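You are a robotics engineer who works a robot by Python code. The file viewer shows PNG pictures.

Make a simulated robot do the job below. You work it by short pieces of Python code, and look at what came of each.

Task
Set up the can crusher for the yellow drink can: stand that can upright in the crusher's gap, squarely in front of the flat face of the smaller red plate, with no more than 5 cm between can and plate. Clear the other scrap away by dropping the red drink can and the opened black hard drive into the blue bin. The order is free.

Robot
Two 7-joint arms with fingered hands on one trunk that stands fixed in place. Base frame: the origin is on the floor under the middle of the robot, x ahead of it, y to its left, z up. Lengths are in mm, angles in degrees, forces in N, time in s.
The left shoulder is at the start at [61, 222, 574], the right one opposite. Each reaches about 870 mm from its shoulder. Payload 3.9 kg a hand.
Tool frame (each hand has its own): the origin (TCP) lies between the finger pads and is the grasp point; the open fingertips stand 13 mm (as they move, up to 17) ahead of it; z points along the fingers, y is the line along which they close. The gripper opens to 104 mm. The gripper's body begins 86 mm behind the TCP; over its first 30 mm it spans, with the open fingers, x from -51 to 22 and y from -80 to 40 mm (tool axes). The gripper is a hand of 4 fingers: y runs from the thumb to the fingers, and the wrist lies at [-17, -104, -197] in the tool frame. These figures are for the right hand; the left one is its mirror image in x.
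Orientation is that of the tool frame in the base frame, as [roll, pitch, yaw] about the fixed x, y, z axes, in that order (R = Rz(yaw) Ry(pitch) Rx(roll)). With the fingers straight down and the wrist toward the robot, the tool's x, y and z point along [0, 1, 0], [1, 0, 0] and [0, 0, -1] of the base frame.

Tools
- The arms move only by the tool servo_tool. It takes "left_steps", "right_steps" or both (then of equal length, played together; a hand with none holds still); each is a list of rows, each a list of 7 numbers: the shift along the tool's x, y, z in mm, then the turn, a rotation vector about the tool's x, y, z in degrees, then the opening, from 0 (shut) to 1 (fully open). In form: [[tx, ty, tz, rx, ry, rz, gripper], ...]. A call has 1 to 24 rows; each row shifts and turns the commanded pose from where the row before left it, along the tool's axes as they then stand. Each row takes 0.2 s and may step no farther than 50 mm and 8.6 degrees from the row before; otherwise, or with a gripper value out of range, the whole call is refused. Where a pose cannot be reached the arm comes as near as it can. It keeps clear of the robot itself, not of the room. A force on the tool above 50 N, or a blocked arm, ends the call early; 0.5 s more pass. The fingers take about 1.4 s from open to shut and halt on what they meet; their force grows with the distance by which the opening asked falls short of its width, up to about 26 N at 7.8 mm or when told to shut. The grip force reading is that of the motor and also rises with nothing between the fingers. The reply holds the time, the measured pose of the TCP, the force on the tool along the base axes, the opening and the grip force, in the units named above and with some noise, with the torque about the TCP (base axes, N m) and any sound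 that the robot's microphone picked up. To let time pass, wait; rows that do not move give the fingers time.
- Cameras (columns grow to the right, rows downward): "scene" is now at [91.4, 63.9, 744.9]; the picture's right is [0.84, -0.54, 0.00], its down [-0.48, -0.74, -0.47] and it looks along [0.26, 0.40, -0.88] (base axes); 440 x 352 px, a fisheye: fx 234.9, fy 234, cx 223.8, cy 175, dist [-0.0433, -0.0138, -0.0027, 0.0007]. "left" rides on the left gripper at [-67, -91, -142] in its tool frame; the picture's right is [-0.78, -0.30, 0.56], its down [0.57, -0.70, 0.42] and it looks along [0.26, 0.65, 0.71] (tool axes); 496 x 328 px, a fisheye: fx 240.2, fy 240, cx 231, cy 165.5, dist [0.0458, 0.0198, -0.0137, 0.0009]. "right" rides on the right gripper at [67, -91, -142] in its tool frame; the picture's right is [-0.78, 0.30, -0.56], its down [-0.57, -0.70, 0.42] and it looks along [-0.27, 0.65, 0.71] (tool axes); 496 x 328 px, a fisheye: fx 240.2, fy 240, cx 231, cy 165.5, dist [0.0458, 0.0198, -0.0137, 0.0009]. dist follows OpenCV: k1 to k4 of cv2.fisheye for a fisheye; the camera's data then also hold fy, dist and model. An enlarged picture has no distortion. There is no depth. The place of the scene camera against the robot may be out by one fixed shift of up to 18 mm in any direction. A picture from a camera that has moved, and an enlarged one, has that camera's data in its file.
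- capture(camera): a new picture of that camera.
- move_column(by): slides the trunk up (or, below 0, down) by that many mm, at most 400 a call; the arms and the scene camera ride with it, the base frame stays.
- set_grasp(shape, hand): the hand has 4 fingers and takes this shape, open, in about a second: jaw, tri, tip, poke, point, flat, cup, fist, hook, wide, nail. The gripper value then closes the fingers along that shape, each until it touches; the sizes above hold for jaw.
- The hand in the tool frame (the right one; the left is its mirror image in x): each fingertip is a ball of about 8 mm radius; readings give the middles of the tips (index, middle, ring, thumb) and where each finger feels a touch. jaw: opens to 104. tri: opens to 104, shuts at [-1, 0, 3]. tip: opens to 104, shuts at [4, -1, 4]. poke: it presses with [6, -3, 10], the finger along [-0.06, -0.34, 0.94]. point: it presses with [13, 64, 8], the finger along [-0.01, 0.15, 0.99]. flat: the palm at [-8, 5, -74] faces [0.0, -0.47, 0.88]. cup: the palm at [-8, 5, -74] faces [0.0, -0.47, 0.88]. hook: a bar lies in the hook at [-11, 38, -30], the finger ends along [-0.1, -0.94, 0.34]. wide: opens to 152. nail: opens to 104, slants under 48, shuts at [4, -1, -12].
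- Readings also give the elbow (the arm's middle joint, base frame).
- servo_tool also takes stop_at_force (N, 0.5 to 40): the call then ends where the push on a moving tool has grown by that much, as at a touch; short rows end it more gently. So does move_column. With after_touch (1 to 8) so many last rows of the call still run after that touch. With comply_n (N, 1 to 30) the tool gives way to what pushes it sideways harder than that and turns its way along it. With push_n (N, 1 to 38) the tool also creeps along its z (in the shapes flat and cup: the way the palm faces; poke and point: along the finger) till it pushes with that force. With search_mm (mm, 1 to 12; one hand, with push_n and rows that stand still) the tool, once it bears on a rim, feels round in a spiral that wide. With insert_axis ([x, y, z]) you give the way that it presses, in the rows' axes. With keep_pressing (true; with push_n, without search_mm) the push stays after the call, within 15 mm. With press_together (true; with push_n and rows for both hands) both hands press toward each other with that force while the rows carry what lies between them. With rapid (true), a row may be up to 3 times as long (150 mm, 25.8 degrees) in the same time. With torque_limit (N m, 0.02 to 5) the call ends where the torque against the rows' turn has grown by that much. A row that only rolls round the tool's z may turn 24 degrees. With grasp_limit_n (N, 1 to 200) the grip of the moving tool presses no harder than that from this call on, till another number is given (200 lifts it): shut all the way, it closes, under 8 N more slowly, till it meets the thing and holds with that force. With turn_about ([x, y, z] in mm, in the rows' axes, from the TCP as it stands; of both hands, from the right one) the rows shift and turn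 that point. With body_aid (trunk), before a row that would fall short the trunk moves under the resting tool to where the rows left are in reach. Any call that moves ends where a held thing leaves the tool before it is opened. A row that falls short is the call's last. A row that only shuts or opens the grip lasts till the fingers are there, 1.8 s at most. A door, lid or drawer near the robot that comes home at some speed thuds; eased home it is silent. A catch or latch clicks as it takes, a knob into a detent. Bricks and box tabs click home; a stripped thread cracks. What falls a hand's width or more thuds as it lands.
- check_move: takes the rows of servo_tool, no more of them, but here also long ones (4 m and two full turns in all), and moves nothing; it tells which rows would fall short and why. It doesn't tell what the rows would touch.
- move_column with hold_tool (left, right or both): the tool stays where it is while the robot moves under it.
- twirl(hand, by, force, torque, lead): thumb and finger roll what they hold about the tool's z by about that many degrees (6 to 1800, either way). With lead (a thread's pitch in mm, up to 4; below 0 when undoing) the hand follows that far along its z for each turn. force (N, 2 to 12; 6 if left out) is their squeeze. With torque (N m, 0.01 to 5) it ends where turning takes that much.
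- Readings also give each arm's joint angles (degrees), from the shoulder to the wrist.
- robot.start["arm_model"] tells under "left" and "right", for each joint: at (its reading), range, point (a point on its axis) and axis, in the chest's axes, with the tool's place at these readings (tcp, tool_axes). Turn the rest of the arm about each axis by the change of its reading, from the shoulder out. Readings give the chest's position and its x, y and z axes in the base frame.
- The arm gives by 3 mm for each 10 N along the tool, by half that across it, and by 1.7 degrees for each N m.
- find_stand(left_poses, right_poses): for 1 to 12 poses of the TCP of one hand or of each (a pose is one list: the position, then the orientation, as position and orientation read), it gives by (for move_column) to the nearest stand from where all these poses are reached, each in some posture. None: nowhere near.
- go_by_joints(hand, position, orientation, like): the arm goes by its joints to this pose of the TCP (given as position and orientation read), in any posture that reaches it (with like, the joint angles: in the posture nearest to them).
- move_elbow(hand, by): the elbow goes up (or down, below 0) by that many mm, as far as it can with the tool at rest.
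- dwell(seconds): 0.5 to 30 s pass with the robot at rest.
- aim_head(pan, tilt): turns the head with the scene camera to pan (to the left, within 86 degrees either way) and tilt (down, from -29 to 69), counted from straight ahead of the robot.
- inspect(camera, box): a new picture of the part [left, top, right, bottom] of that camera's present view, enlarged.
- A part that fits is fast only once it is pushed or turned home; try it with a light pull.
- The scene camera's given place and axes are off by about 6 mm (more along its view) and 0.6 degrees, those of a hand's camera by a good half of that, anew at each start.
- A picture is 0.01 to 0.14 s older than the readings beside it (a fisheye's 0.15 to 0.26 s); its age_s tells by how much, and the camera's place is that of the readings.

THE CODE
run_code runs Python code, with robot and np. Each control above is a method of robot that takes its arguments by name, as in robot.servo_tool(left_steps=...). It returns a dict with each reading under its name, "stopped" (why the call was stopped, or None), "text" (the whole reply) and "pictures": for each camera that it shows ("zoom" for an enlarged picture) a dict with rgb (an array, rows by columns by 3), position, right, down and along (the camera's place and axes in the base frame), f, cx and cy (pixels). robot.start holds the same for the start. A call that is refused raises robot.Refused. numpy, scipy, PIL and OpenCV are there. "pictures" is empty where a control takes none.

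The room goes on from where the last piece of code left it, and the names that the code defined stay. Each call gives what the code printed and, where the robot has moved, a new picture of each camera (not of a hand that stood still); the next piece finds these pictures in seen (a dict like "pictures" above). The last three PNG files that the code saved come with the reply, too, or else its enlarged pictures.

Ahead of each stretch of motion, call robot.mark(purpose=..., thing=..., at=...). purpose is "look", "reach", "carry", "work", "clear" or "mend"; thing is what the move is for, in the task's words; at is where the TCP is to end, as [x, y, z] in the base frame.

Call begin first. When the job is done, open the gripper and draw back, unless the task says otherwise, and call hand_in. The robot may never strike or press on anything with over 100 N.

Request:
begin()

```text
The code runs in /workdir/runs/start0.
time: 0.0
left_position: [382.3, 480.9, 515.2]
left_orientation: [-179.9, 0.0, 90.0]
left_force: [-0.5, 0.1, -0.5]
left_torque: [0.02, 0.0, 0.04]
left_opening: 103.8
left_grip_force: 0.0
left_shape: jaw
left_fingertips: [[-11.9, 59.3, 2.6], [10.1, 60.8, 3.5], [34.8, 59.9, 0.2], [-0.5, -60.3, 1.5]]
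left_joint angles: [-25.9, 66.6, 59.3, 130.2, 84.4, -91.9, 14.7]
left_elbow: [1.2, 494.4, 491.6]
right_position: [524.3, 87.8, 500.2]
right_orientation: [180.0, 0.0, 90.1]
right_force: [-0.4, -0.1, 1.1]
right_torque: [-0.04, 0.01, -0.01]
right_opening: 103.6
right_grip_force: 0.0
right_shape: jaw
right_fingertips: [[11.0, 59.2, 2.7], [-11.6, 60.2, 4.4], [-35.1, 58.9, 0.2], [0.6, -60.3, 0.2]]
right_joint angles: [95.8, 35.3, -62.4, 91.4, -114.9, 92.7, -106.9]
right_elbow: [370.2, -263.7, 652.7]
trunk travel left (down, up): [-25.0, 915.0]
chest position: [0.0, -1.3, 572.1]
chest axes: [[1.0, 0.0004, -0.0001], [-0.0004, 1.0, -0.0002], [0.0001, 0.0002, 1.0]]
head pan, tilt: [57.0, 61.7]
at 0 s; pictures: scene, right, left
```

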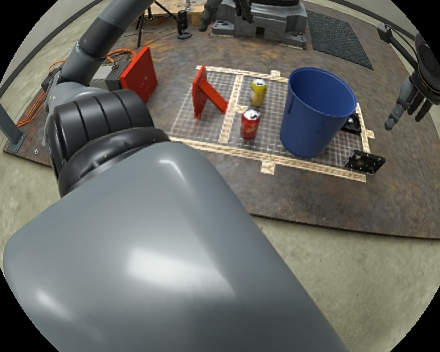

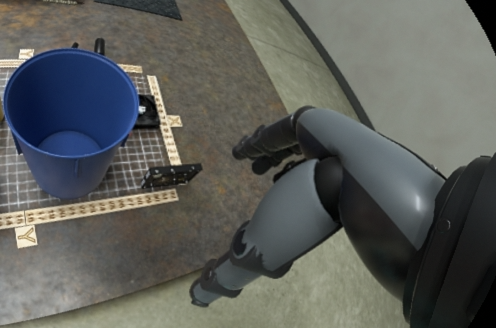

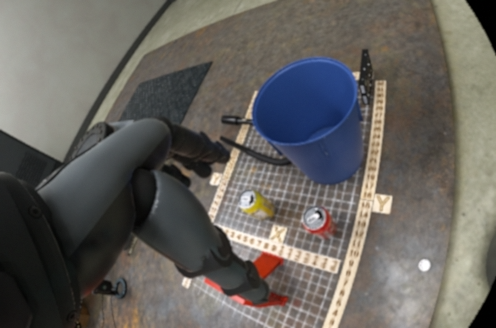

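```python
import numpy as np, cv2
from PIL import Image
print(robot.start.keys())
for k,v in robot.start['pictures'].items():
    print(k,{a:(b if a!='rgb' else b.shape) for a,b in v.items()})
print(robot.start['arm_model'])
r=robot.inspect(camera='scene',box=[100,20,280,170])
r2=robot.inspect(camera='scene',box=[250,50,400,190])
print(r['text'])
print({a:(b if a!='rgb' else b.shape) for a,b in r['pictures']['zoom'].items()})
```

```text
dict_keys(['stopped', 'text', 'time', 'left_position', 'left_orientation', 'left_force', 'left_torque', 'left_opening', 'left_grip_force', 'left_shape', 'left_fingertips', 'left_joint angles', 'left_elbow', 'right_position', 'right_orientation', 'right_force', 'right_torque', 'right_opening', 'right_grip_force', 'right_shape', 'right_fingertips', 'right_joint angles', 'right_elbow', 'trunk travel left (down, up)', 'chest position', 'chest axes', 'head pan, tilt', 'pictures', 'arm_model'])
scene {'position': array([ 91.4,  63.9, 744.9]), 'right': array([ 0.839 , -0.5441,  0.    ]), 'down': array([-0.4793, -0.7391, -0.4733]), 'along': array([ 0.2575,  0.3971, -0.8809]), 'f': 234.9, 'cx': 223.8, 'cy': 175.0, 'fy': 234.0, 'dist': array([-0.0433, -0.0138, -0.0027,  0.0007]), 'model': 'fisheye', 'age_s': 0.213, 'rgb': (352, 440, 3)}
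right {'position': array([434.3, 154.5, 640.9]), 'right': array([ 0.2979, -0.7759,  0.5562]), 'down': array([-0.7007, -0.5734, -0.4245]), 'along': array([ 0.6483, -0.2632, -0.7144]), 'f': 240.2, 'cx': 231.0, 'cy': 165.5, 'fy': 240.0, 'dist': array([ 0.0458,  0.0198, -0.0137,  0.0009]), 'model': 'fisheye', 'age_s': 0.217, 'rgb': (328, 496, 3)}
left {'position': array([291.8, 412.8, 657.9]), 'right': array([-0.2958, -0.776 , -0.557 ]), 'down': array([-0.7009,  0.5725, -0.4254]), 'along': array([ 0.649 ,  0.2646, -0.7132]), 'f': 240.2, 'cx': 231.0, 'cy': 165.5, 'fy': 240.0, 'dist': array([ 0.0458,  0.0198, -0.0137,  0.0009]), 'model': 'fisheye', 'age_s': 0.164, 'rgb': (328, 496, 3)}
{'left': {'at': [-25.91, 66.58, 59.35, 130.2, 84.42, -91.93, 14.71], 'range': [[-66.0, 170.0], [-23.0, 147.0], [-147.0, 147.0], [2.0, 144.0], [-164.0, 164.0], [-115.0, 115.0], [-172.0, 172.0]], 'point': [[69.9, 153.4, 0.1], [61.0, 222.3, 2.1], [36.3, 300.3, -27.0], [0.9, 494.8, -79.4], [90.7, 495.8, -10.8], [277.4, 496.6, 139.7], [310.5, 496.6, 95.8]], 'axis': [[0.0, -0.9553, -0.2957], [0.8996, 0.1292, -0.4173], [0.2843, -0.8984, 0.3348], [0.6048, -0.1029, -0.7897], [-0.7517, 0.2537, -0.6087], [-0.2029, -0.9673, -0.1525], [-0.6018, 0.0003, 0.7986]], 'slides': [False, False, False, False, False, False, False], 'tcp': [381.9, 479.7, -56.8], 'tool_axes': [[0.0002, 1.0, -0.0003], [1.0, -0.0002, 0.0], [0.0, -0.0003, -1.0]]}, 'right': {'at': [95.81, 35.26, -62.42, 91.44, -114.92, 92.72, -106.92], 'range': [[-66.0, 170.0], [-23.0, 147.0], [-147.0, 147.0], [2.0, 144.0], [-164.0, 164.0], [-115.0, 115.0], [-172.0, 172.0]], 'point': [[69.9, -153.6, 0.1], [90.4, -216.5, 21.7], [172.4, -239.7, 37.6], [370.6, -265.7, 81.3], [421.0, -168.7, 110.2], [421.0, 70.7, 124.1], [454.1, 70.8, 80.2]], 'axis': [[0.0, -0.9554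, 0.2954], [0.1014, -0.2938, -0.9505], [0.9458, -0.2679, 0.1837], [-0.2328, -0.1644, 0.9585], [0.2027, 0.9558, 0.2131], [-0.7645, 0.2905, -0.5755], [0.6016, 0.0009, -0.7988]], 'slides': [False, False, False, False, False, False, False], 'tcp': [525.3, 87.7, -72.5], 'tool_axes': [[-0.001, 1.0, 0.0003], [1.0, 0.001, -0.0003], [-0.0003, 0.0003, -1.0]]}}
1.77 times; it has an f, cx and cy of its own
{'position': array([ 91.4,  63.9, 744.9]), 'right': array([ 0.839 , -0.5441,  0.    ]), 'down': array([-0.4793, -0.7391, -0.4733]), 'along': array([ 0.2575,  0.3971, -0.8809]), 'f': 414.9, 'cx': 315.4, 'cy': 422.6, 'age_s': 0.213, 'rgb': (440, 440, 3)}
at 0 s; pictures: 002_zoom.png, 003_zoom.png
```

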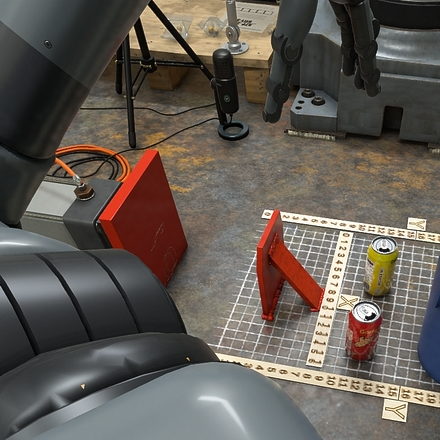

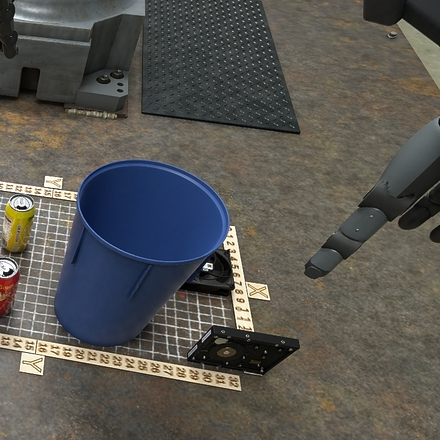

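```python
def zoom(cam,box,name,scale=2):
    r=robot.inspect(camera=cam,box=box)
    p=r['pictures']['zoom']
    im=Image.fromarray(p['rgb'])
    if scale!=1: im=im.resize((im.width*scale,im.height*scale),Image.LANCZOS)
    im.save(name)
    return p
Z={}
Z['r1']=zoom('right',[110,70,210,200],'r1.png')
Z['l1']=zoom('left',[200,30,400,200],'l1.png')
Z['s1']=zoom('scene',[325,100,395,185],'s1.png')
```

```text
at 0 s; pictures: r1.png, l1.png, s1.png
```

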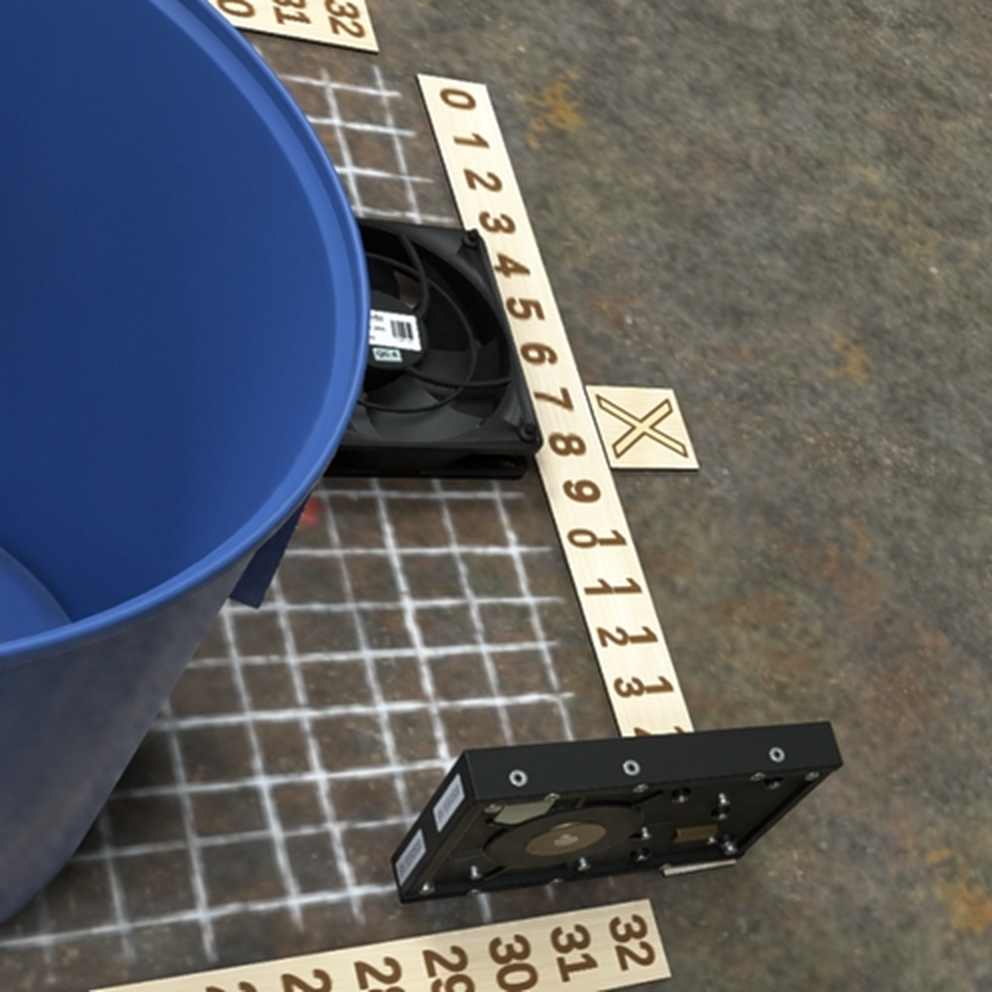

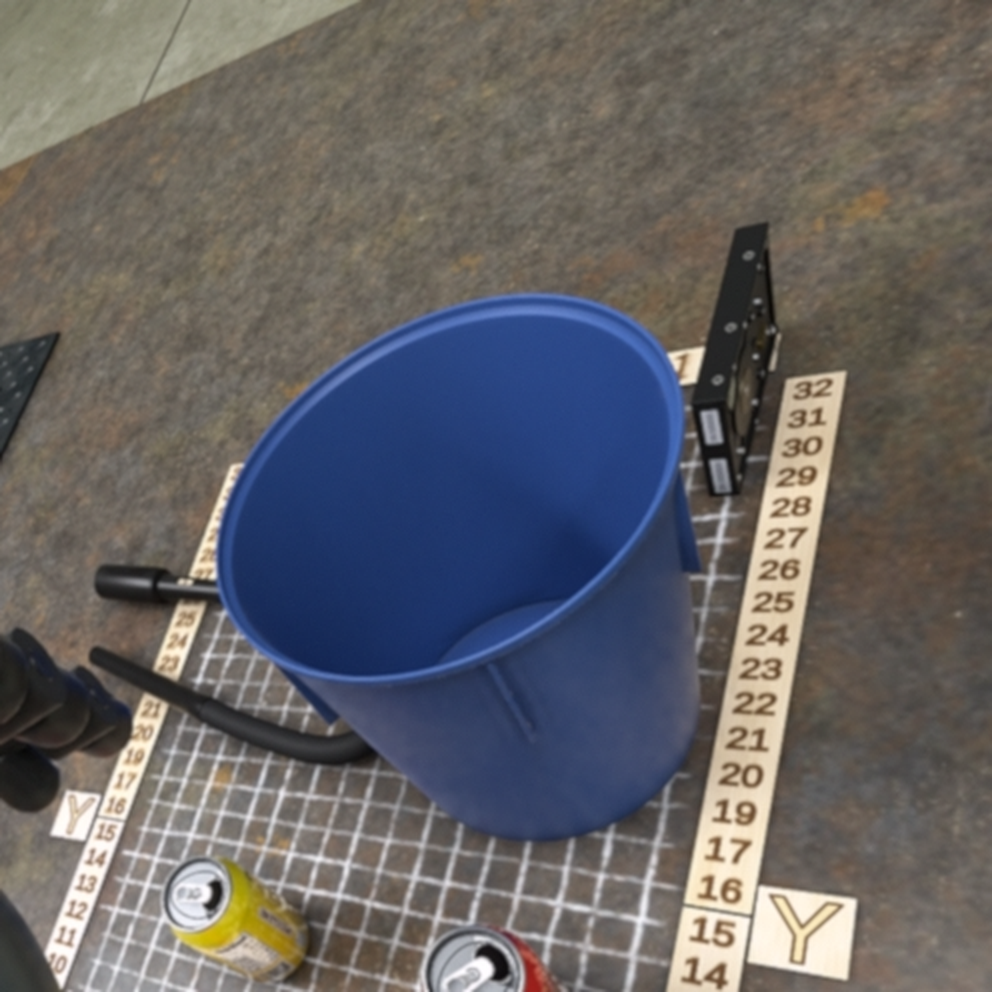

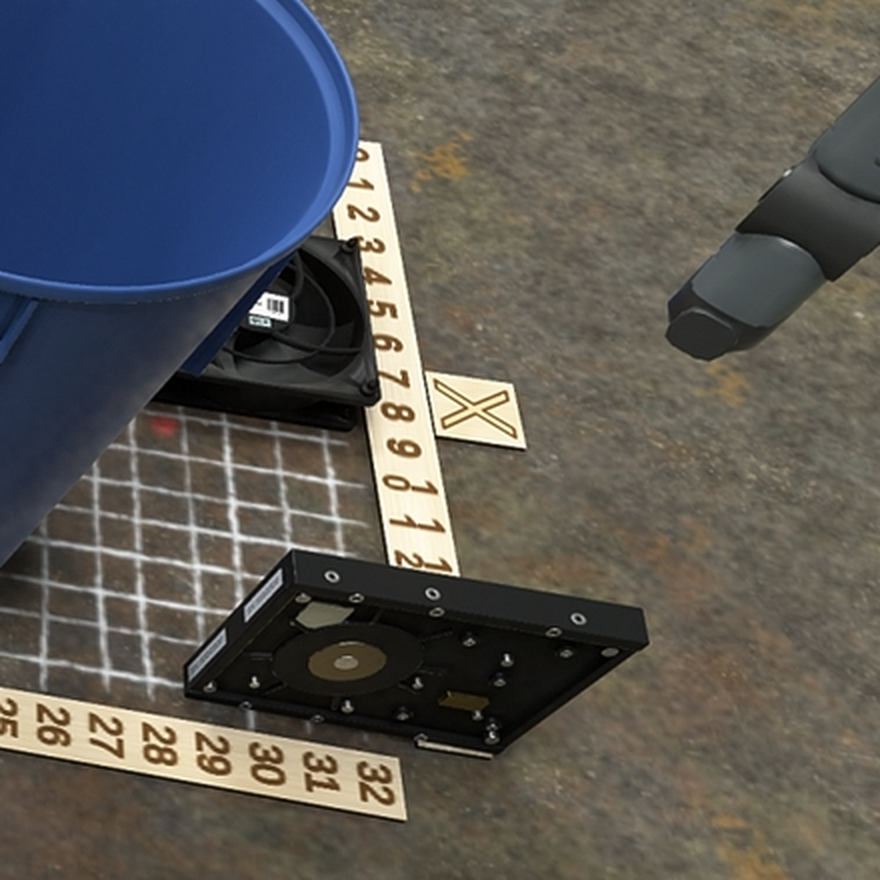

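```python
Z['s2']=zoom('scene',[180,55,280,150],'s2.png')
Z['l2']=zoom('left',[190,170,360,328],'l2.png')
Z['s3']=zoom('scene',[90,30,230,150],'s3.png')
```

```text
at 0 s; pictures: s2.png, l2.png, s3.png
```

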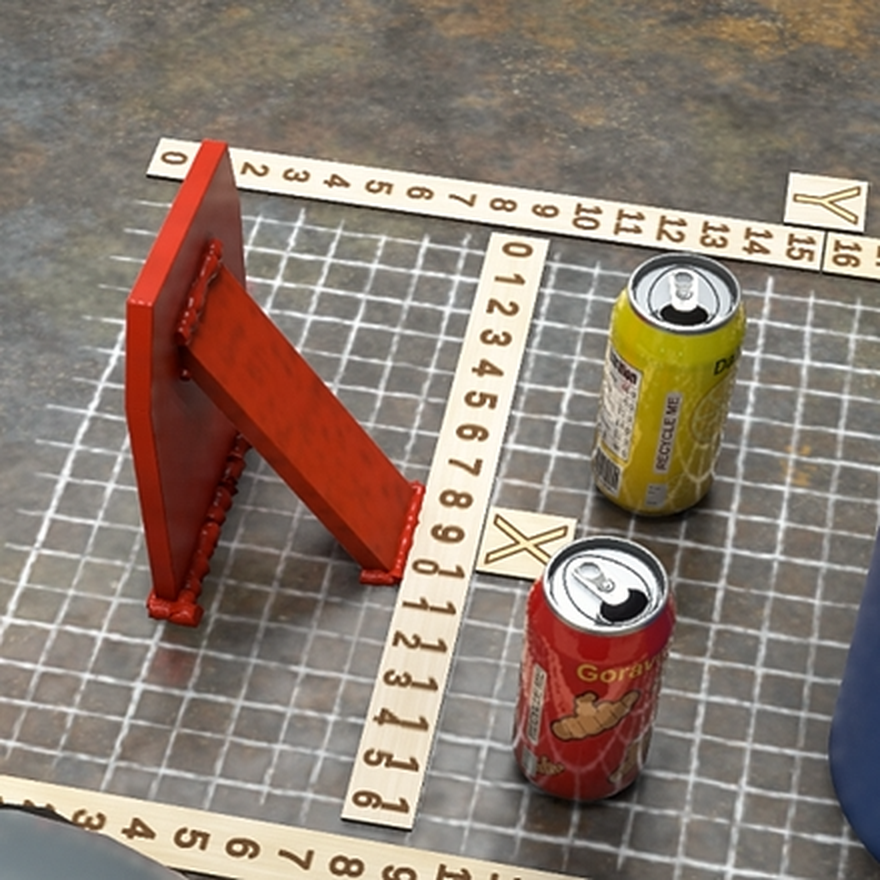

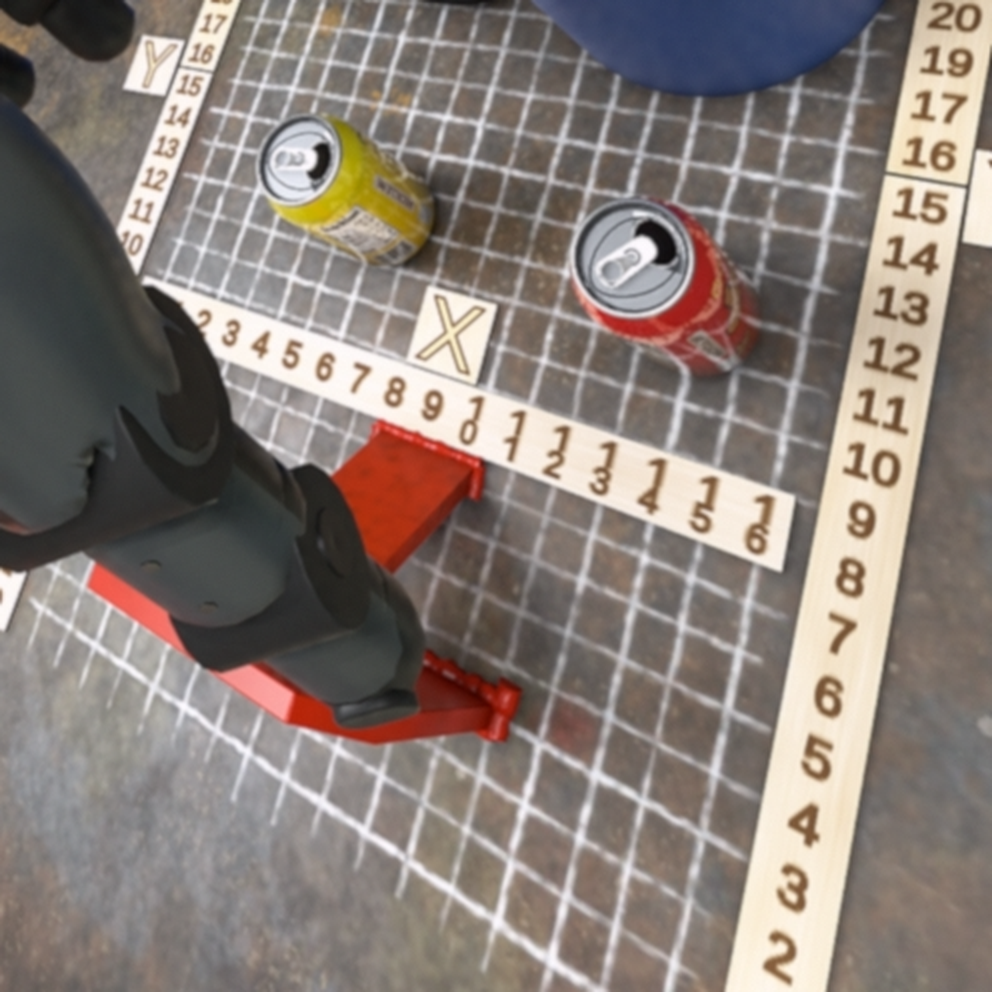

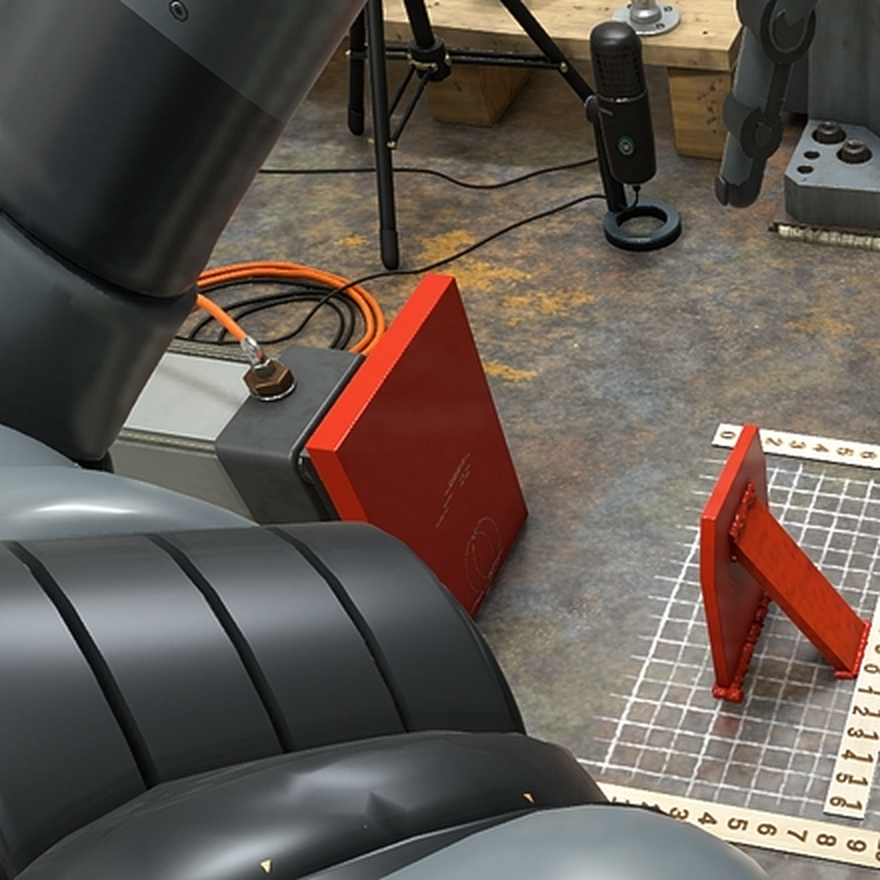

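```python
def ray(p,u,v,s=2):
    u=(u+0.5)/s-0.5; v=(v+0.5)/s-0.5
    if p.get('model')=='fisheye':
        K=np.array([[p['f'],0,p['cx']],[0,p['fy'],p['cy']],[0,0,1]])
        xy=cv2.fisheye.undistortPoints(np.array([[[u,v]]],float),K,np.array(p['dist']))[0,0]
        x,y=xy
    else:
        x=(u-p['cx'])/p['f']; y=(v-p['cy'])/p['f']
    d=x*np.array(p['right'])+y*np.array(p['down'])+np.array(p['along'])
    return np.array(p['position'],float),d/np.linalg.norm(d)
def tri(*obs):
    A=np.zeros((3,3));b=np.zeros(3);R=[]
    for o in obs:
        c,d=ray(Z[o[0]],*o[1:]);M=np.eye(3)-np.outer(d,d);A+=M;b+=M@c;R.append((c,d))
    X=np.linalg.solve(A,b)
    return X.round(1),[round(np.linalg.norm(np.cross(X-c,d)),1) for c,d in R]
def onz(k,u,v,z,s=2):
    c,d=ray(Z[k],u,v,s);return (c+d*(z-c[2])/d[2]).round(1)
print('ruler16',tri(('s2',341,818),('l2',783,570)),tri(('s2',410,829),('l2',793,495)))
print('red top',tri(('s2',606,585),('l2',633,256)))
print('yel top',tri(('s2',684,292),('l2',301,159)))
print('32',tri(('r1',648,899),('s1',399,758),('l1',787,378)),tri(('r1',669,977),('s1',407,820),('l1',846,371)))
print('32 rl',tri(('r1',648,899),('l1',787,378)),tri(('r1',669,977),('l1',846,371)))
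print('screws',tri(('r1',518,778),('s1',332,576),('l1',717,380)),tri(('r1',631,768),('s1',432,594),('l1',731,327)),tri(('r1',777,754),('s1',578,619),('l1',749,256)))
print('screws rl',tri(('r1',518,778),('l1',717,380)),tri(('r1',631,768),('l1',731,327)),tri(('r1',777,754),('l1',749,256)))
print('X tag',tri(('s2',526,544),('l2',451,335)))
```

```text
ruler16 (array([359.9, 501.7,  43.5]), [np.float64(7.3), np.float64(7.3)]) (array([384.7, 480. ,  41.7]), [np.float64(7.2), np.float64(7.2)])
red top (array([472.8, 469.1, 164.5]), [np.float64(5.1), np.float64(5.1)])
yel top (array([600.3, 586. , 177.9]), [np.float64(4.3), np.float64(4.3)])
32 (array([777.5,  68.9,  37.6]), [np.float64(7.1), np.float64(7.0), np.float64(1.8)]) (array([753.4,  45.1,  36.8]), [np.float64(7.0), np.float64(6.6), np.float64(1.9)])
32 rl (array([790.6,  59.9,  21.2]), [np.float64(1.6), np.float64(1.6)]) (array([765.9,  35.4,  19.8]), [np.float64(1.8), np.float64(1.8)])
screws (array([734.3, 143.6, 133.6]), [np.float64(7.4), np.float64(6.9), np.float64(1.1)]) (array([761.7, 113.3, 135.7]), [np.float64(7.3), np.float64(6.8), np.float64(1.2)]) (array([802. ,  70.3, 137.5]), [np.float64(7.5), np.float64(6.4), np.float64(1.3)])
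screws rl (array([746.6, 136.3, 118.5]), [np.float64(1.2), np.float64(1.2)]) (array([775.3, 105. , 120.2]), [np.float64(1.0), np.float64(1.0)]) (array([819. ,  59.8, 119.4]), [np.float64(0.6), np.float64(0.6)])
X tag (array([527.2, 590.8,  54. ]), [np.float64(6.0), np.float64(6.0)])
at 0 s; pictures: none, as the robot has not moved
```

```python
Z['r2']=zoom('right',[0,130,180,260],'r2.png')
Z['l3']=zoom('left',[320,60,440,260],'l3.png')
Z['s4']=zoom('scene',[240,110,380,200],'s4.png')
```

```text
at 0 s; pictures: r2.png, l3.png, s4.png
```

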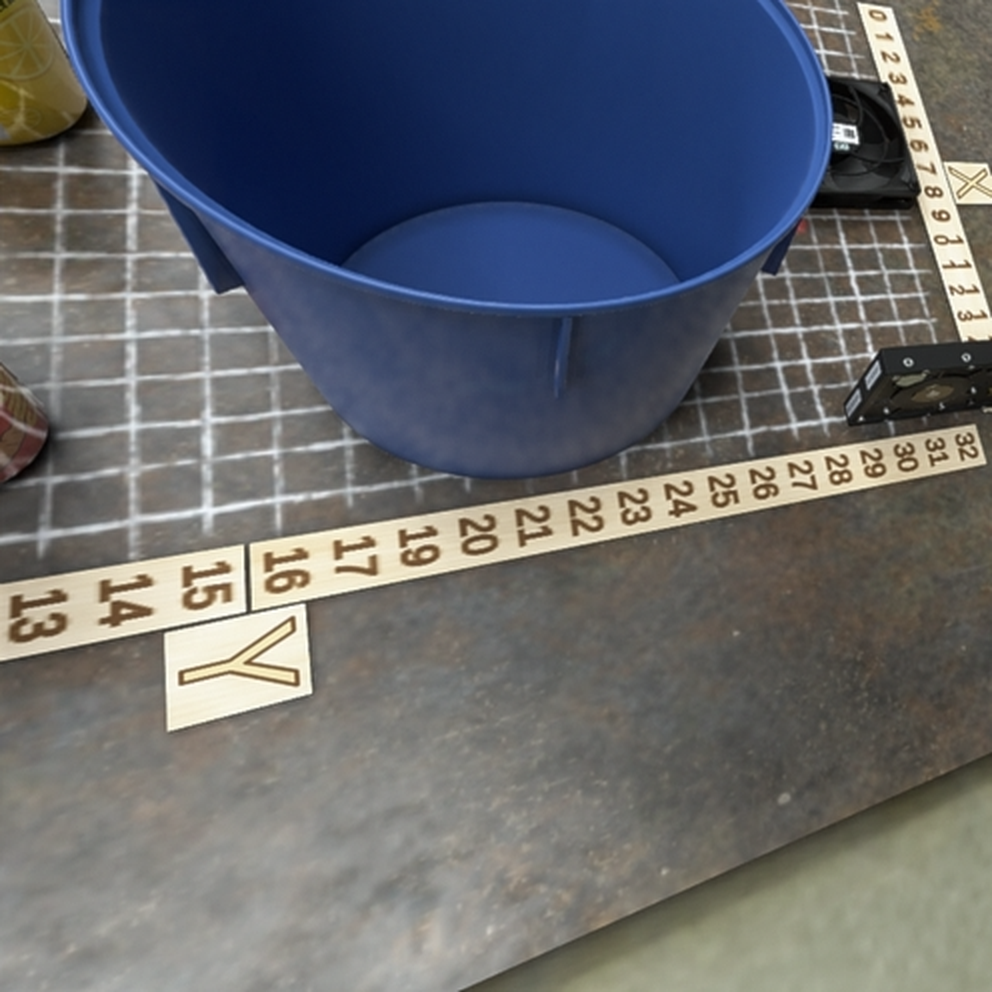

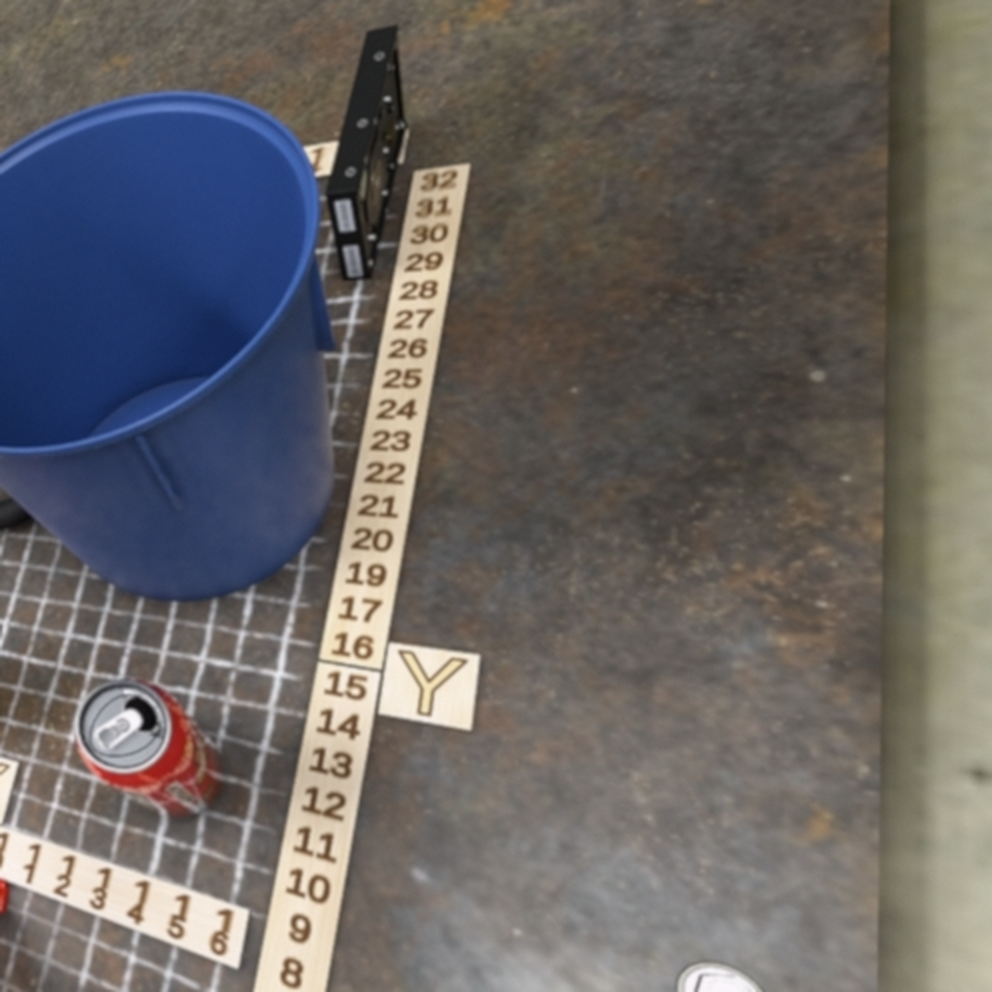

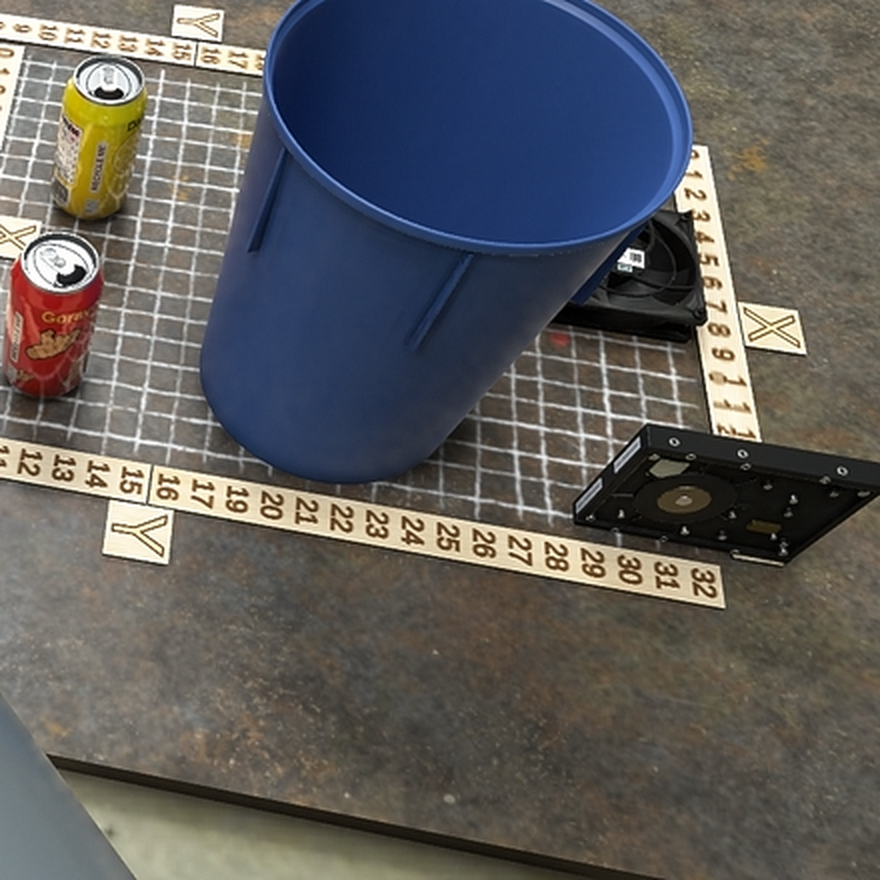

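```python
from scipy.optimize import least_squares
from scipy.spatial.transform import Rotation as Rot
# points: name -> (on ruler plane?, obs)
P={
 'x16a':(1,[('s2',341,818),('l2',783,570),('l3',238,968)]),
 'x16b':(1,[('s2',410,829),('l2',793,495),('l3',248,911)]),
 'red':(0,[('s2',606,585),('l2',633,256),('l3',123,726),('s4',60,263)]),
 'yel':(0,[('s2',684,292),('l2',301,159),('s4',109,80)]),
 '32a':(1,[('r1',648,899),('s1',399,758),('l1',787,378),('r2',975,424),('l3',415,171),('s4',720,565)]),
 '32b':(1,[('r1',669,977),('s1',407,820),('l1',846,371),('r2',985,464),('l3',470,164),('s4',725,607)]),
 'sc1':(0,[('r1',518,778),('s1',332,576),('l1',717,380),('l3',350,172),('s4',674,442)]),
 'sc2':(0,[('r1',631,768),('s1',432,594),('l1',731,327),('l3',362,123),('s4',743,454)]),
 'sc3':(0,[('r1',777,754),('s1',578,619),('l1',749,256),('l3',379,56),('s4',842,470)]),
 'Xt':(1,[('s2',526,544),('l2',451,335)]),
 'Ya':(1,[('r2',168,731),('l3',472,730),('s4',103,554)]),
 'Yb':(1,[('r2',312,692),('l3',480,655),('s4',167,563)]),
 'gapa':(1,[('r2',246,545),('l3',320,660),('s4',152,464)]),
 'gapb':(1,[('r2',249,610),('l3',381,670),('s4',148,503)]),
 'dot':(0,[('r2',783,799),('l3',817,376),('s4',448,799)]),
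 'X2a':(1,[('r1',698,468),('s1',526,448),('s4',806,354)]),
 'X2b':(1,[('r1',672,389),('s1',513,383),('s4',798,311)]),
 'X20':(1,[('r1',485,84),('s1',380,143),('s4',707,147)]),
 'Yfar':(1,[('s2',824,251),('l2',193,70),('s4',196,54)]),
}
camof=lambda k:{'s':0,'l':1,'r':2}[k[0]]
names=list(P)
X0=np.array([tri(*P[n][1])[0] for n in names])
def res(x):
    cams=x[:18].reshape(3,6); zp=x[18]; X=x[19:].reshape(-1,3); r=[]
    for i,n in enumerate(names):
        for o in P[n][1]:
            c,d=ray(Z[o[0]],*o[1:]); k=camof(o[0])
            c=c+cams[k,:3]; d=Rot.from_rotvec(np.radians(cams[k,3:])).apply(d)
            v=X[i]-c; r+=list(np.cross(v/np.linalg.norm(v),d)/0.0008)
        if P[n][0]: r.append((X[i,2]-zp)/0.5)
    r+=list(cams[0,:3]/10)+list(cams[0,3:]/0.4)
    for k in (1,2): r+=list(cams[k,:3]/2.2)+list(cams[k,3:]/0.25)
    return np.array(r)
sol=least_squares(res,np.r_[np.zeros(18),30,X0.ravel()])
print(sol.cost,sol.x[:18].reshape(3,6).round(2),sol.x[18])
cov=np.linalg.inv(sol.jac.T@sol.jac); print('sd zp',np.sqrt(cov[18,18]))
XX=dict(zip(names,sol.x[19:].reshape(-1,3)))
for n in names: print(n,XX[n].round(1))
print(np.linalg.norm(XX['sc1']-XX['sc3']),np.linalg.norm(XX['sc1']-XX['sc2']), np.linalg.norm(XX['32a']-XX['gapa'])/16)
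```

```text
17.07452503054609 [[ 3.34 -7.88 -5.71 -0.1  -0.18 -0.27]
 [-1.14 -0.75  3.06  0.02  0.19 -0.02]
 [ 0.97  1.13 -2.79  0.12 -0.    0.  ]] 28.141952544433263
sd zp 7.406037922391564
x16a [365.4 500.9  28. ]
x16b [390.  477.9  27.9]
red [483.  469.2 145.4]
yel [621.8 594.8 150.6]
32a [784.3  63.1  28.2]
32b [759.1  39.4  28.2]
sc1 [740.4 138.5 125.6]
sc2 [768.9 107.7 127. ]
sc3 [809.8  64.2 128.8]
Xt [541.3 596.3  28.2]
Ya [420.9 312.1  28.1]
Yb [454.6 280.1  28.2]
gapa [498.  351.7  28.3]
gapb [474.3 327.6  28.2]
dot [499.2  47.3  23.7]
X2a [999.5 149.9  28.2]
X2b [1032.2  182.3   28.1]
X20 [1125.8  346.5   28.1]
Yfar [823.3 691.1  28.1]
101.73461455831018 41.96725841819176 25.41107921093388
at 0 s; pictures: none, as the robot has not moved
```

```python
CAM=sol.x[:18].reshape(3,6).copy()
def cray(k,u,v,s=2):
    c,d=ray(Z[k],u,v,s); i=camof(k)
    return c+CAM[i,:3], Rot.from_rotvec(np.radians(CAM[i,3:])).apply(d)
def ctri(*obs):
    A=np.zeros((3,3));b=np.zeros(3);R=[]
    for o in obs:
        c,d=cray(*o);M=np.eye(3)-np.outer(d,d);A+=M;b+=M@c;R.append((c,d))
    X=np.linalg.solve(A,b)
    return X.round(1),[float(round(np.linalg.norm(np.cross(X-c,d)),1)) for c,d in R]
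def cz(k,u,v,z,s=2):
    c,d=cray(k,u,v,s);return (c+d*(z-c[2])/d[2]).round(1)
def proj(k,X,s=2):
    p=Z[k]; i=camof(k)
    v=np.atleast_2d(X)-(np.array(p['position'])+CAM[i,:3])
    v=Rot.from_rotvec(np.radians(CAM[i,3:])).inv().apply(v)
    M=np.array([p['right'],p['down'],p['along']]).T
    q=np.linalg.solve(M,v.T).T
    if p.get('model')=='fisheye':
        th=np.arctan2(np.hypot(q[:,0],q[:,1]),q[:,2]);k1,k2,k3,k4=p['dist']
        td=th*(1+k1*th**2+k2*th**4+k3*th**6+k4*th**8);rr=np.hypot(q[:,0],q[:,1])
        uv=np.c_[p['f']*td*q[:,0]/rr+p['cx'],p['fy']*td*q[:,1]/rr+p['cy']]
    else: uv=np.c_[p['f']*q[:,0]/q[:,2]+p['cx'],p['f']*q[:,1]/q[:,2]+p['cy']]
    return (uv+0.5)*s-0.5
print('plate top near flat side',ctri(('s2',130,302),('l2',287,722)))
print('plate top near back side',ctri(('s2',152,304),('l2',297,694)))
print('plate top far flat',ctri(('s2',205,141),('l2',88,585)))
print('plate bottom near flat',ctri(('s2',153,597),('l2',490,731)))
print('plate shoulder near flat',ctri(('s2',126,408),('l2',375,743)))
print('hdd')
print(ctri(('r1',464,751),('s1',290,550),('l1',695,403)))
print(ctri(('r1',472,801),('s1',296,584),('l1',724,401)))
print(ctri(('r1',830,722),('s1',643,608),('l1',736,229)))
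print(ctri(('r1',843,766),('s1',649,645),('l1',768,223)))
print(ctri(('r1',401,902),('s1',186,697),('l1',738,493)))
print('big plate bottom far corner',cz('s3',527,517,28), cz('s3',478,610,28))
Z['s5']=zoom('scene',[270,55,370,165],'s5.png')
Z['r3']=zoom('right',[0,30,150,210],'r3.png')
Z['s6']=zoom('scene',[182,60,232,125],'s6.png')
```

```text
plate top near flat side (array([372.4, 679.8, 197.3]), [0.1, 0.1])
plate top near back side (array([378.9, 670.4, 199.7]), [0.2, 0.2])
plate top far flat (array([463.5, 769.9, 187.3]), [0.4, 0.4])
plate bottom near flat (array([356.6, 664.7,  35.9]), [1.0, 1.0])
plate shoulder near flat (array([357.7, 666.4, 155.8]), [0.4, 0.4])
hdd
(array([735.9, 158. , 126.4]), [1.2, 0.3, 1.0])
(array([724.8, 145.6, 123.5]), [0.9, 1.2, 0.3])
(array([837.9,  51.9, 128.7]), [0.2, 0.4, 0.7])
(array([825.3,  38.6, 126.9]), [0.2, 0.4, 0.5])
(array([726.7, 143.9,  25.1]), [0.6, 0.6, 0.9])
big plate bottom far corner [311.4 971.3  28. ] [217.4 877.8  28. ]
at 0 s; pictures: s5.png, r3.png, s6.png
```

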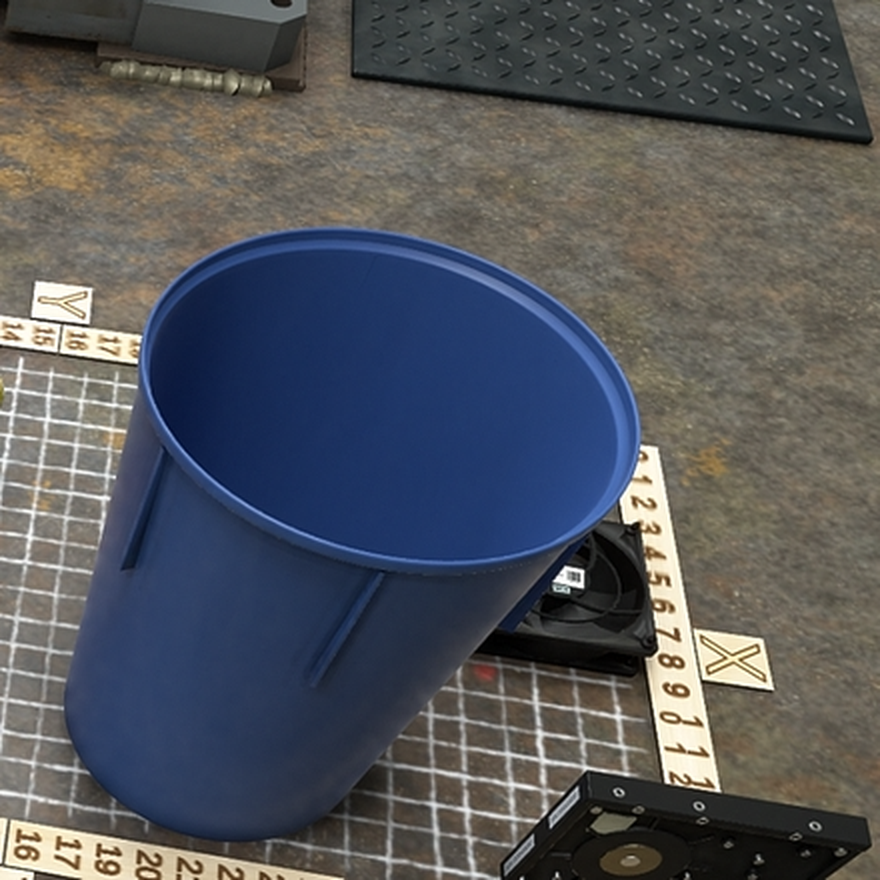

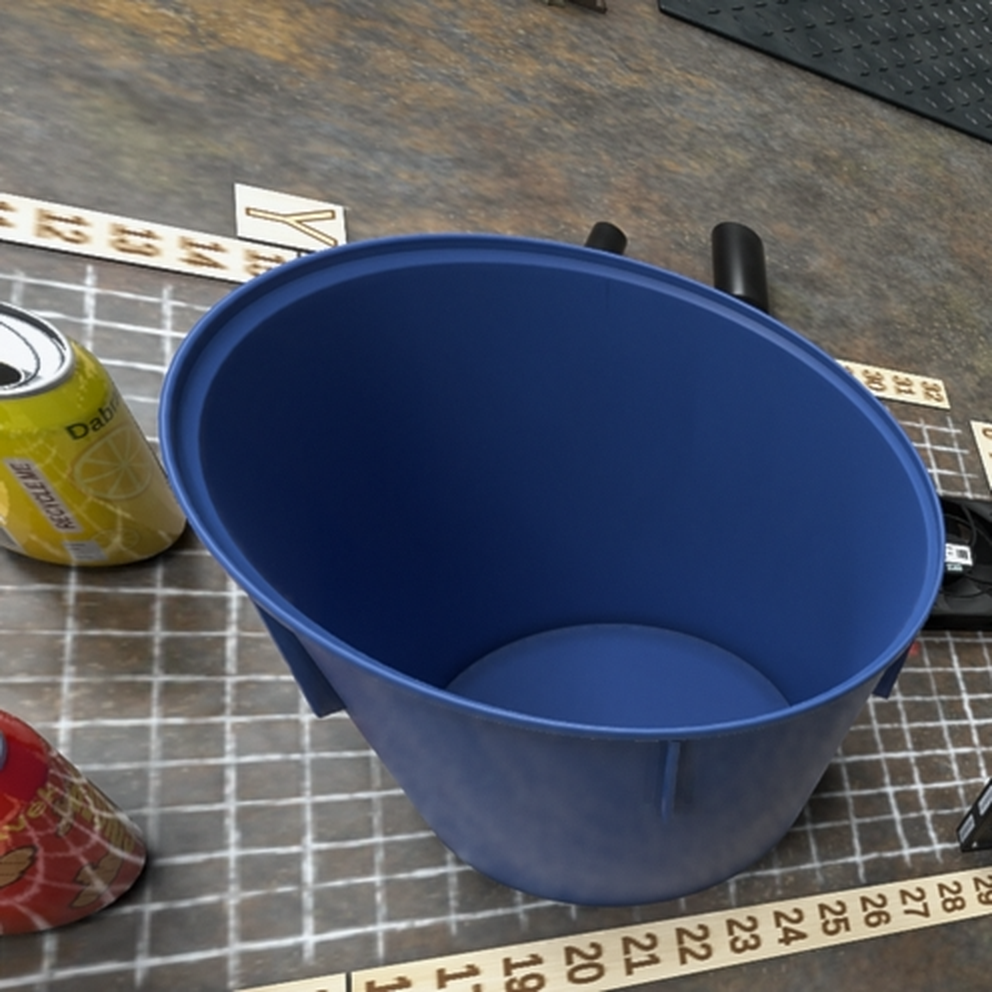

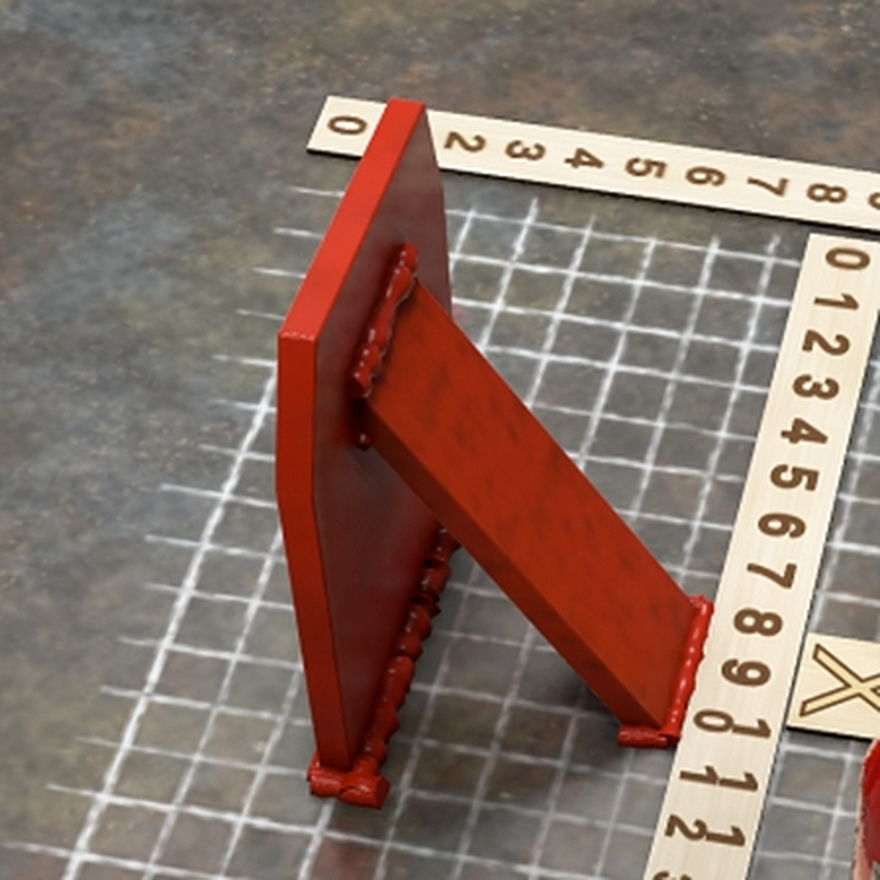

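```python
rim={'s5':[(140,365),(180,275),(330,228),(500,268),(610,358),(640,440),(600,525),(440,572),(300,543),(180,462)],
     'r3':[(160,420),(240,285),(430,233),(650,268),(850,370),(944,540),(900,658),(660,740),(400,694),(215,560)],
     'l1':[(217,560),(290,400),(430,311),(540,293),(650,336),(686,430),(620,580),(490,660),(350,683),(250,636)]}
def rr(x):
    return [np.linalg.norm(cz(k,u,v,x[2])[:2]-x[:2])-x[3] for k in rim for u,v in rim[k]]
def cz(k,u,v,z,s=2):
    c,d=cray(k,u,v,s);return (c+d*(z-c[2])/d[2])
s=least_squares(rr,[620,320,280,110]);print(s.x,np.round(s.fun,1))
BIN=s.x
np.set_printoptions(precision=1,suppress=True)
for z in (190,197,200):
    print(z,cz('s6',279,335,z),cz('s6',316,338,z),cz('s6',389,98,z),cz('s6',425,102,z))
print(cz('s6',317,762,33),cz('s6',350,768,33))
print('weld',cz('s6',310,795,25),cz('s6',384,808,25), 'brace',cz('s6',619,744,25),cz('s6',672,748,25),cz('s6',712,600,30))
print('ruler X dir', cz('s2',341,818,28),cz('s2',493,233,28))
print('ruler Y dir', XX['32a']-XX['gapa'])
for z in (240,260,280):
    print('big',z,cz('s3',457,277,z),cz('s3',336,450,z),cz('s3',426,273,z),cz('s3',306,447,z))
```

```text
[663.96844808 340.80294588 292.9922598  121.59204074] [-2.1 -0.3  1.9  0.4 -1.9 -1.3  0.3  1.4  1.2  0.3 -1.6  0.7  2.  -0.7
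  1.8 -1.8 -0.  -0.1  0.5 -1.6 -1.4  2.7  1.6 -0.9 -2.7 -1.1  4.7  1.6
 -0.4 -3.3]
190 [375.3 688.9 190. ] [384.1 681.5 190. ] [461.1 768.4 190. ] [469.9 760.3 190. ]
197 [371.7 680.8 197. ] [380.4 673.6 197. ] [456.4 759.3 197. ] [465.1 751.3 197. ]
200 [370.2 677.3 200. ] [378.8 670.2 200. ] [454.4 755.4 200. ] [463.1 747.5 200. ]
[357.8 669.1  33. ] [366.1 660.4  33. ]
weld [351. 664.  25.] [369.9 644.5  25. ] brace [455.7 624.5  25. ] [470.6 612.5  25. ] [520.2 661.   30. ]
ruler X dir [364.6 500.7  28. ] [669.2 809.9  28. ]
ruler Y dir [ 286.3 -288.6   -0.2]
big 240 [ 323.8 1002.6  240. ] [159.5 841.9 240. ] [ 304.2 1022.3  240. ] [142.1 857.2 240. ]
big 260 [314.6 964.7 260. ] [156.9 810.4 260. ] [295.8 983.6 260. ] [140.2 825.1 260. ]
big 280 [305.4 926.7 280. ] [154.3 778.9 280. ] [287.4 944.8 280. ] [138.3 793.  280. ]
at 0 s; pictures: none, as the robot has not moved
```

```python
AM=robot.start['arm_model']
def fk(hand,q,chest=np.array([0,-1.3,572.1])):
    m=AM[hand]; T=np.eye(4); pts=[]
    for i in range(7):
        a=np.array(m['axis'][i]);a/=np.linalg.norm(a);p=np.array(m['point'][i])
        pts.append(T[:3,:3]@p+T[:3,3]+chest)
        R=Rot.from_rotvec(a*np.radians(q[i]-m['at'][i])).as_matrix()
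        Ti=np.eye(4);Ti[:3,:3]=R;Ti[:3,3]=p-R@p;T=T@Ti
    return T[:3,:3]@np.array(m['tcp'])+T[:3,3]+chest, T[:3,:3]@np.array(m['tool_axes']).T, np.array(pts)
for h in ('left','right'):
    p,R,pts=fk(h,robot.start[h+'_joint angles']);print(p,R,pts)
def ik(hand,p,R,q0,chest=np.array([0,-1.3,572.1]),w=0.02):
    rg=np.array(AM[hand]['range']);q0=np.clip(np.array(q0,float),rg[:,0]+1.1,rg[:,1]-1.1)
    def f(q):
        pp,RR,_=fk(hand,q,chest)
        return np.r_[pp-p,np.degrees(Rot.from_matrix(RR@R.T).as_rotvec())*4,(q-q0)*w]
    s=least_squares(f,q0,bounds=(rg[:,0]+1,rg[:,1]-1))
    return s.x,np.linalg.norm(s.fun[:3]),np.linalg.norm(s.fun[3:6])/4
def pose(az,tilt=0,side=0):
    # az: heading of tool y; tilt: fingers lean toward +y (away), side: fingers lean toward tool +x
    y=np.array([np.cos(np.radians(az)),np.sin(np.radians(az)),0]);z=np.array([0,0,-1.]);x=np.cross(y,z)
    R=np.c_[x,y,z]
    return R@Rot.from_euler('y',side,degrees=True).as_matrix()@Rot.from_euler('x',-tilt,degrees=True).as_matrix()
def rpy(R): return Rot.from_matrix(R).as_euler('xyz',degrees=True)
HC=np.array([781,98.5,0]);HL=np.array([0.689,-0.725,0]);HN=np.array([0.725,0.689,0])
low=np.array([0,-1.3,549.])
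for h in ('left','right'):
  q0=robot.start[h+'_joint angles']
  for off in (0,-25):
    for tilt in (0,15,30):
      row=[]
      for side in (-60,-45,-30,-15,0,15):
        q,e,er=ik(h,HC+off*HL+[0,0,100],pose(43.5,tilt,side),q0,low)
        row.append(round(e,1))
      print(h,off,tilt,row)
```

```text
[382.1 478.3 515.2] [[ 0.  1. -0.]
 [ 1. -0.  0.]
 [ 0. -0. -1.]] [[ 69.9 152.1 572.2]
 [ 61.  221.  574.2]
 [ 36.3 299.  545.1]
 [  1.  493.5 492.8]
 [ 90.8 494.5 561.3]
 [277.6 495.2 711.7]
 [310.7 495.2 667.8]]
[525.7  86.2 499.8] [[ 0.  1. -0.]
 [ 1. -0.  0.]
 [ 0. -0. -1.]] [[  69.9 -154.9  572.2]
 [  90.4 -217.8  593.8]
 [ 172.4 -241.1  609.7]
 [ 370.6 -267.2  653.4]
 [ 421.1 -170.3  682.4]
 [ 421.4   69.1  696.4]
 [ 454.5   69.2  652.5]]
left 0 0 [np.float64(10.0), np.float64(0.1), np.float64(0.1), np.float64(4.4), np.float64(26.7), np.float64(298.5)]
left 0 15 [np.float64(15.7), np.float64(0.1), np.float64(0.2), np.float64(4.8), np.float64(294.5), np.float64(300.7)]
left 0 30 [np.float64(28.8), np.float64(15.3), np.float64(9.9), np.float64(17.1), np.float64(299.9), np.float64(304.4)]
left -25 0 [np.float64(0.0), np.float64(0.1), np.float64(0.1), np.float64(0.1), np.float64(13.5), np.float64(281.7)]
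left -25 15 [np.float64(10.2), np.float64(0.1), np.float64(0.1), np.float64(0.1), np.float64(9.6), np.float64(284.1)]
left -25 30 [np.float64(0.1), np.float64(4.4), np.float64(0.3), np.float64(3.5), np.float64(15.1), np.float64(288.1)]
right 0 0 [np.float64(60.5), np.float64(53.6), np.float64(52.0), np.float64(58.5), np.float64(67.6), np.float64(78.6)]
right 0 15 [np.float64(45.4), np.float64(38.8), np.float64(37.0), np.float64(41.4), np.float64(50.2), np.float64(61.4)]
right 0 30 [np.float64(36.6), np.float64(34.4), np.float64(33.9), np.float64(37.8), np.float64(45.0), np.float64(54.2)]
right -25 0 [np.float64(57.2), np.float64(49.6), np.float64(46.6), np.float64(52.9), np.float64(61.8), np.float64(72.9)]
right -25 15 [np.float64(41.2), np.float64(33.8), np.float64(31.1), np.float64(38.8), np.float64(43.0), np.float64(54.1)]
right -25 30 [np.float64(34.7), np.float64(28.1), np.float64(27.0), np.float64(30.4), np.float64(37.4), np.float64(46.7)]
at 0 s; pictures: none, as the robot has not moved
```

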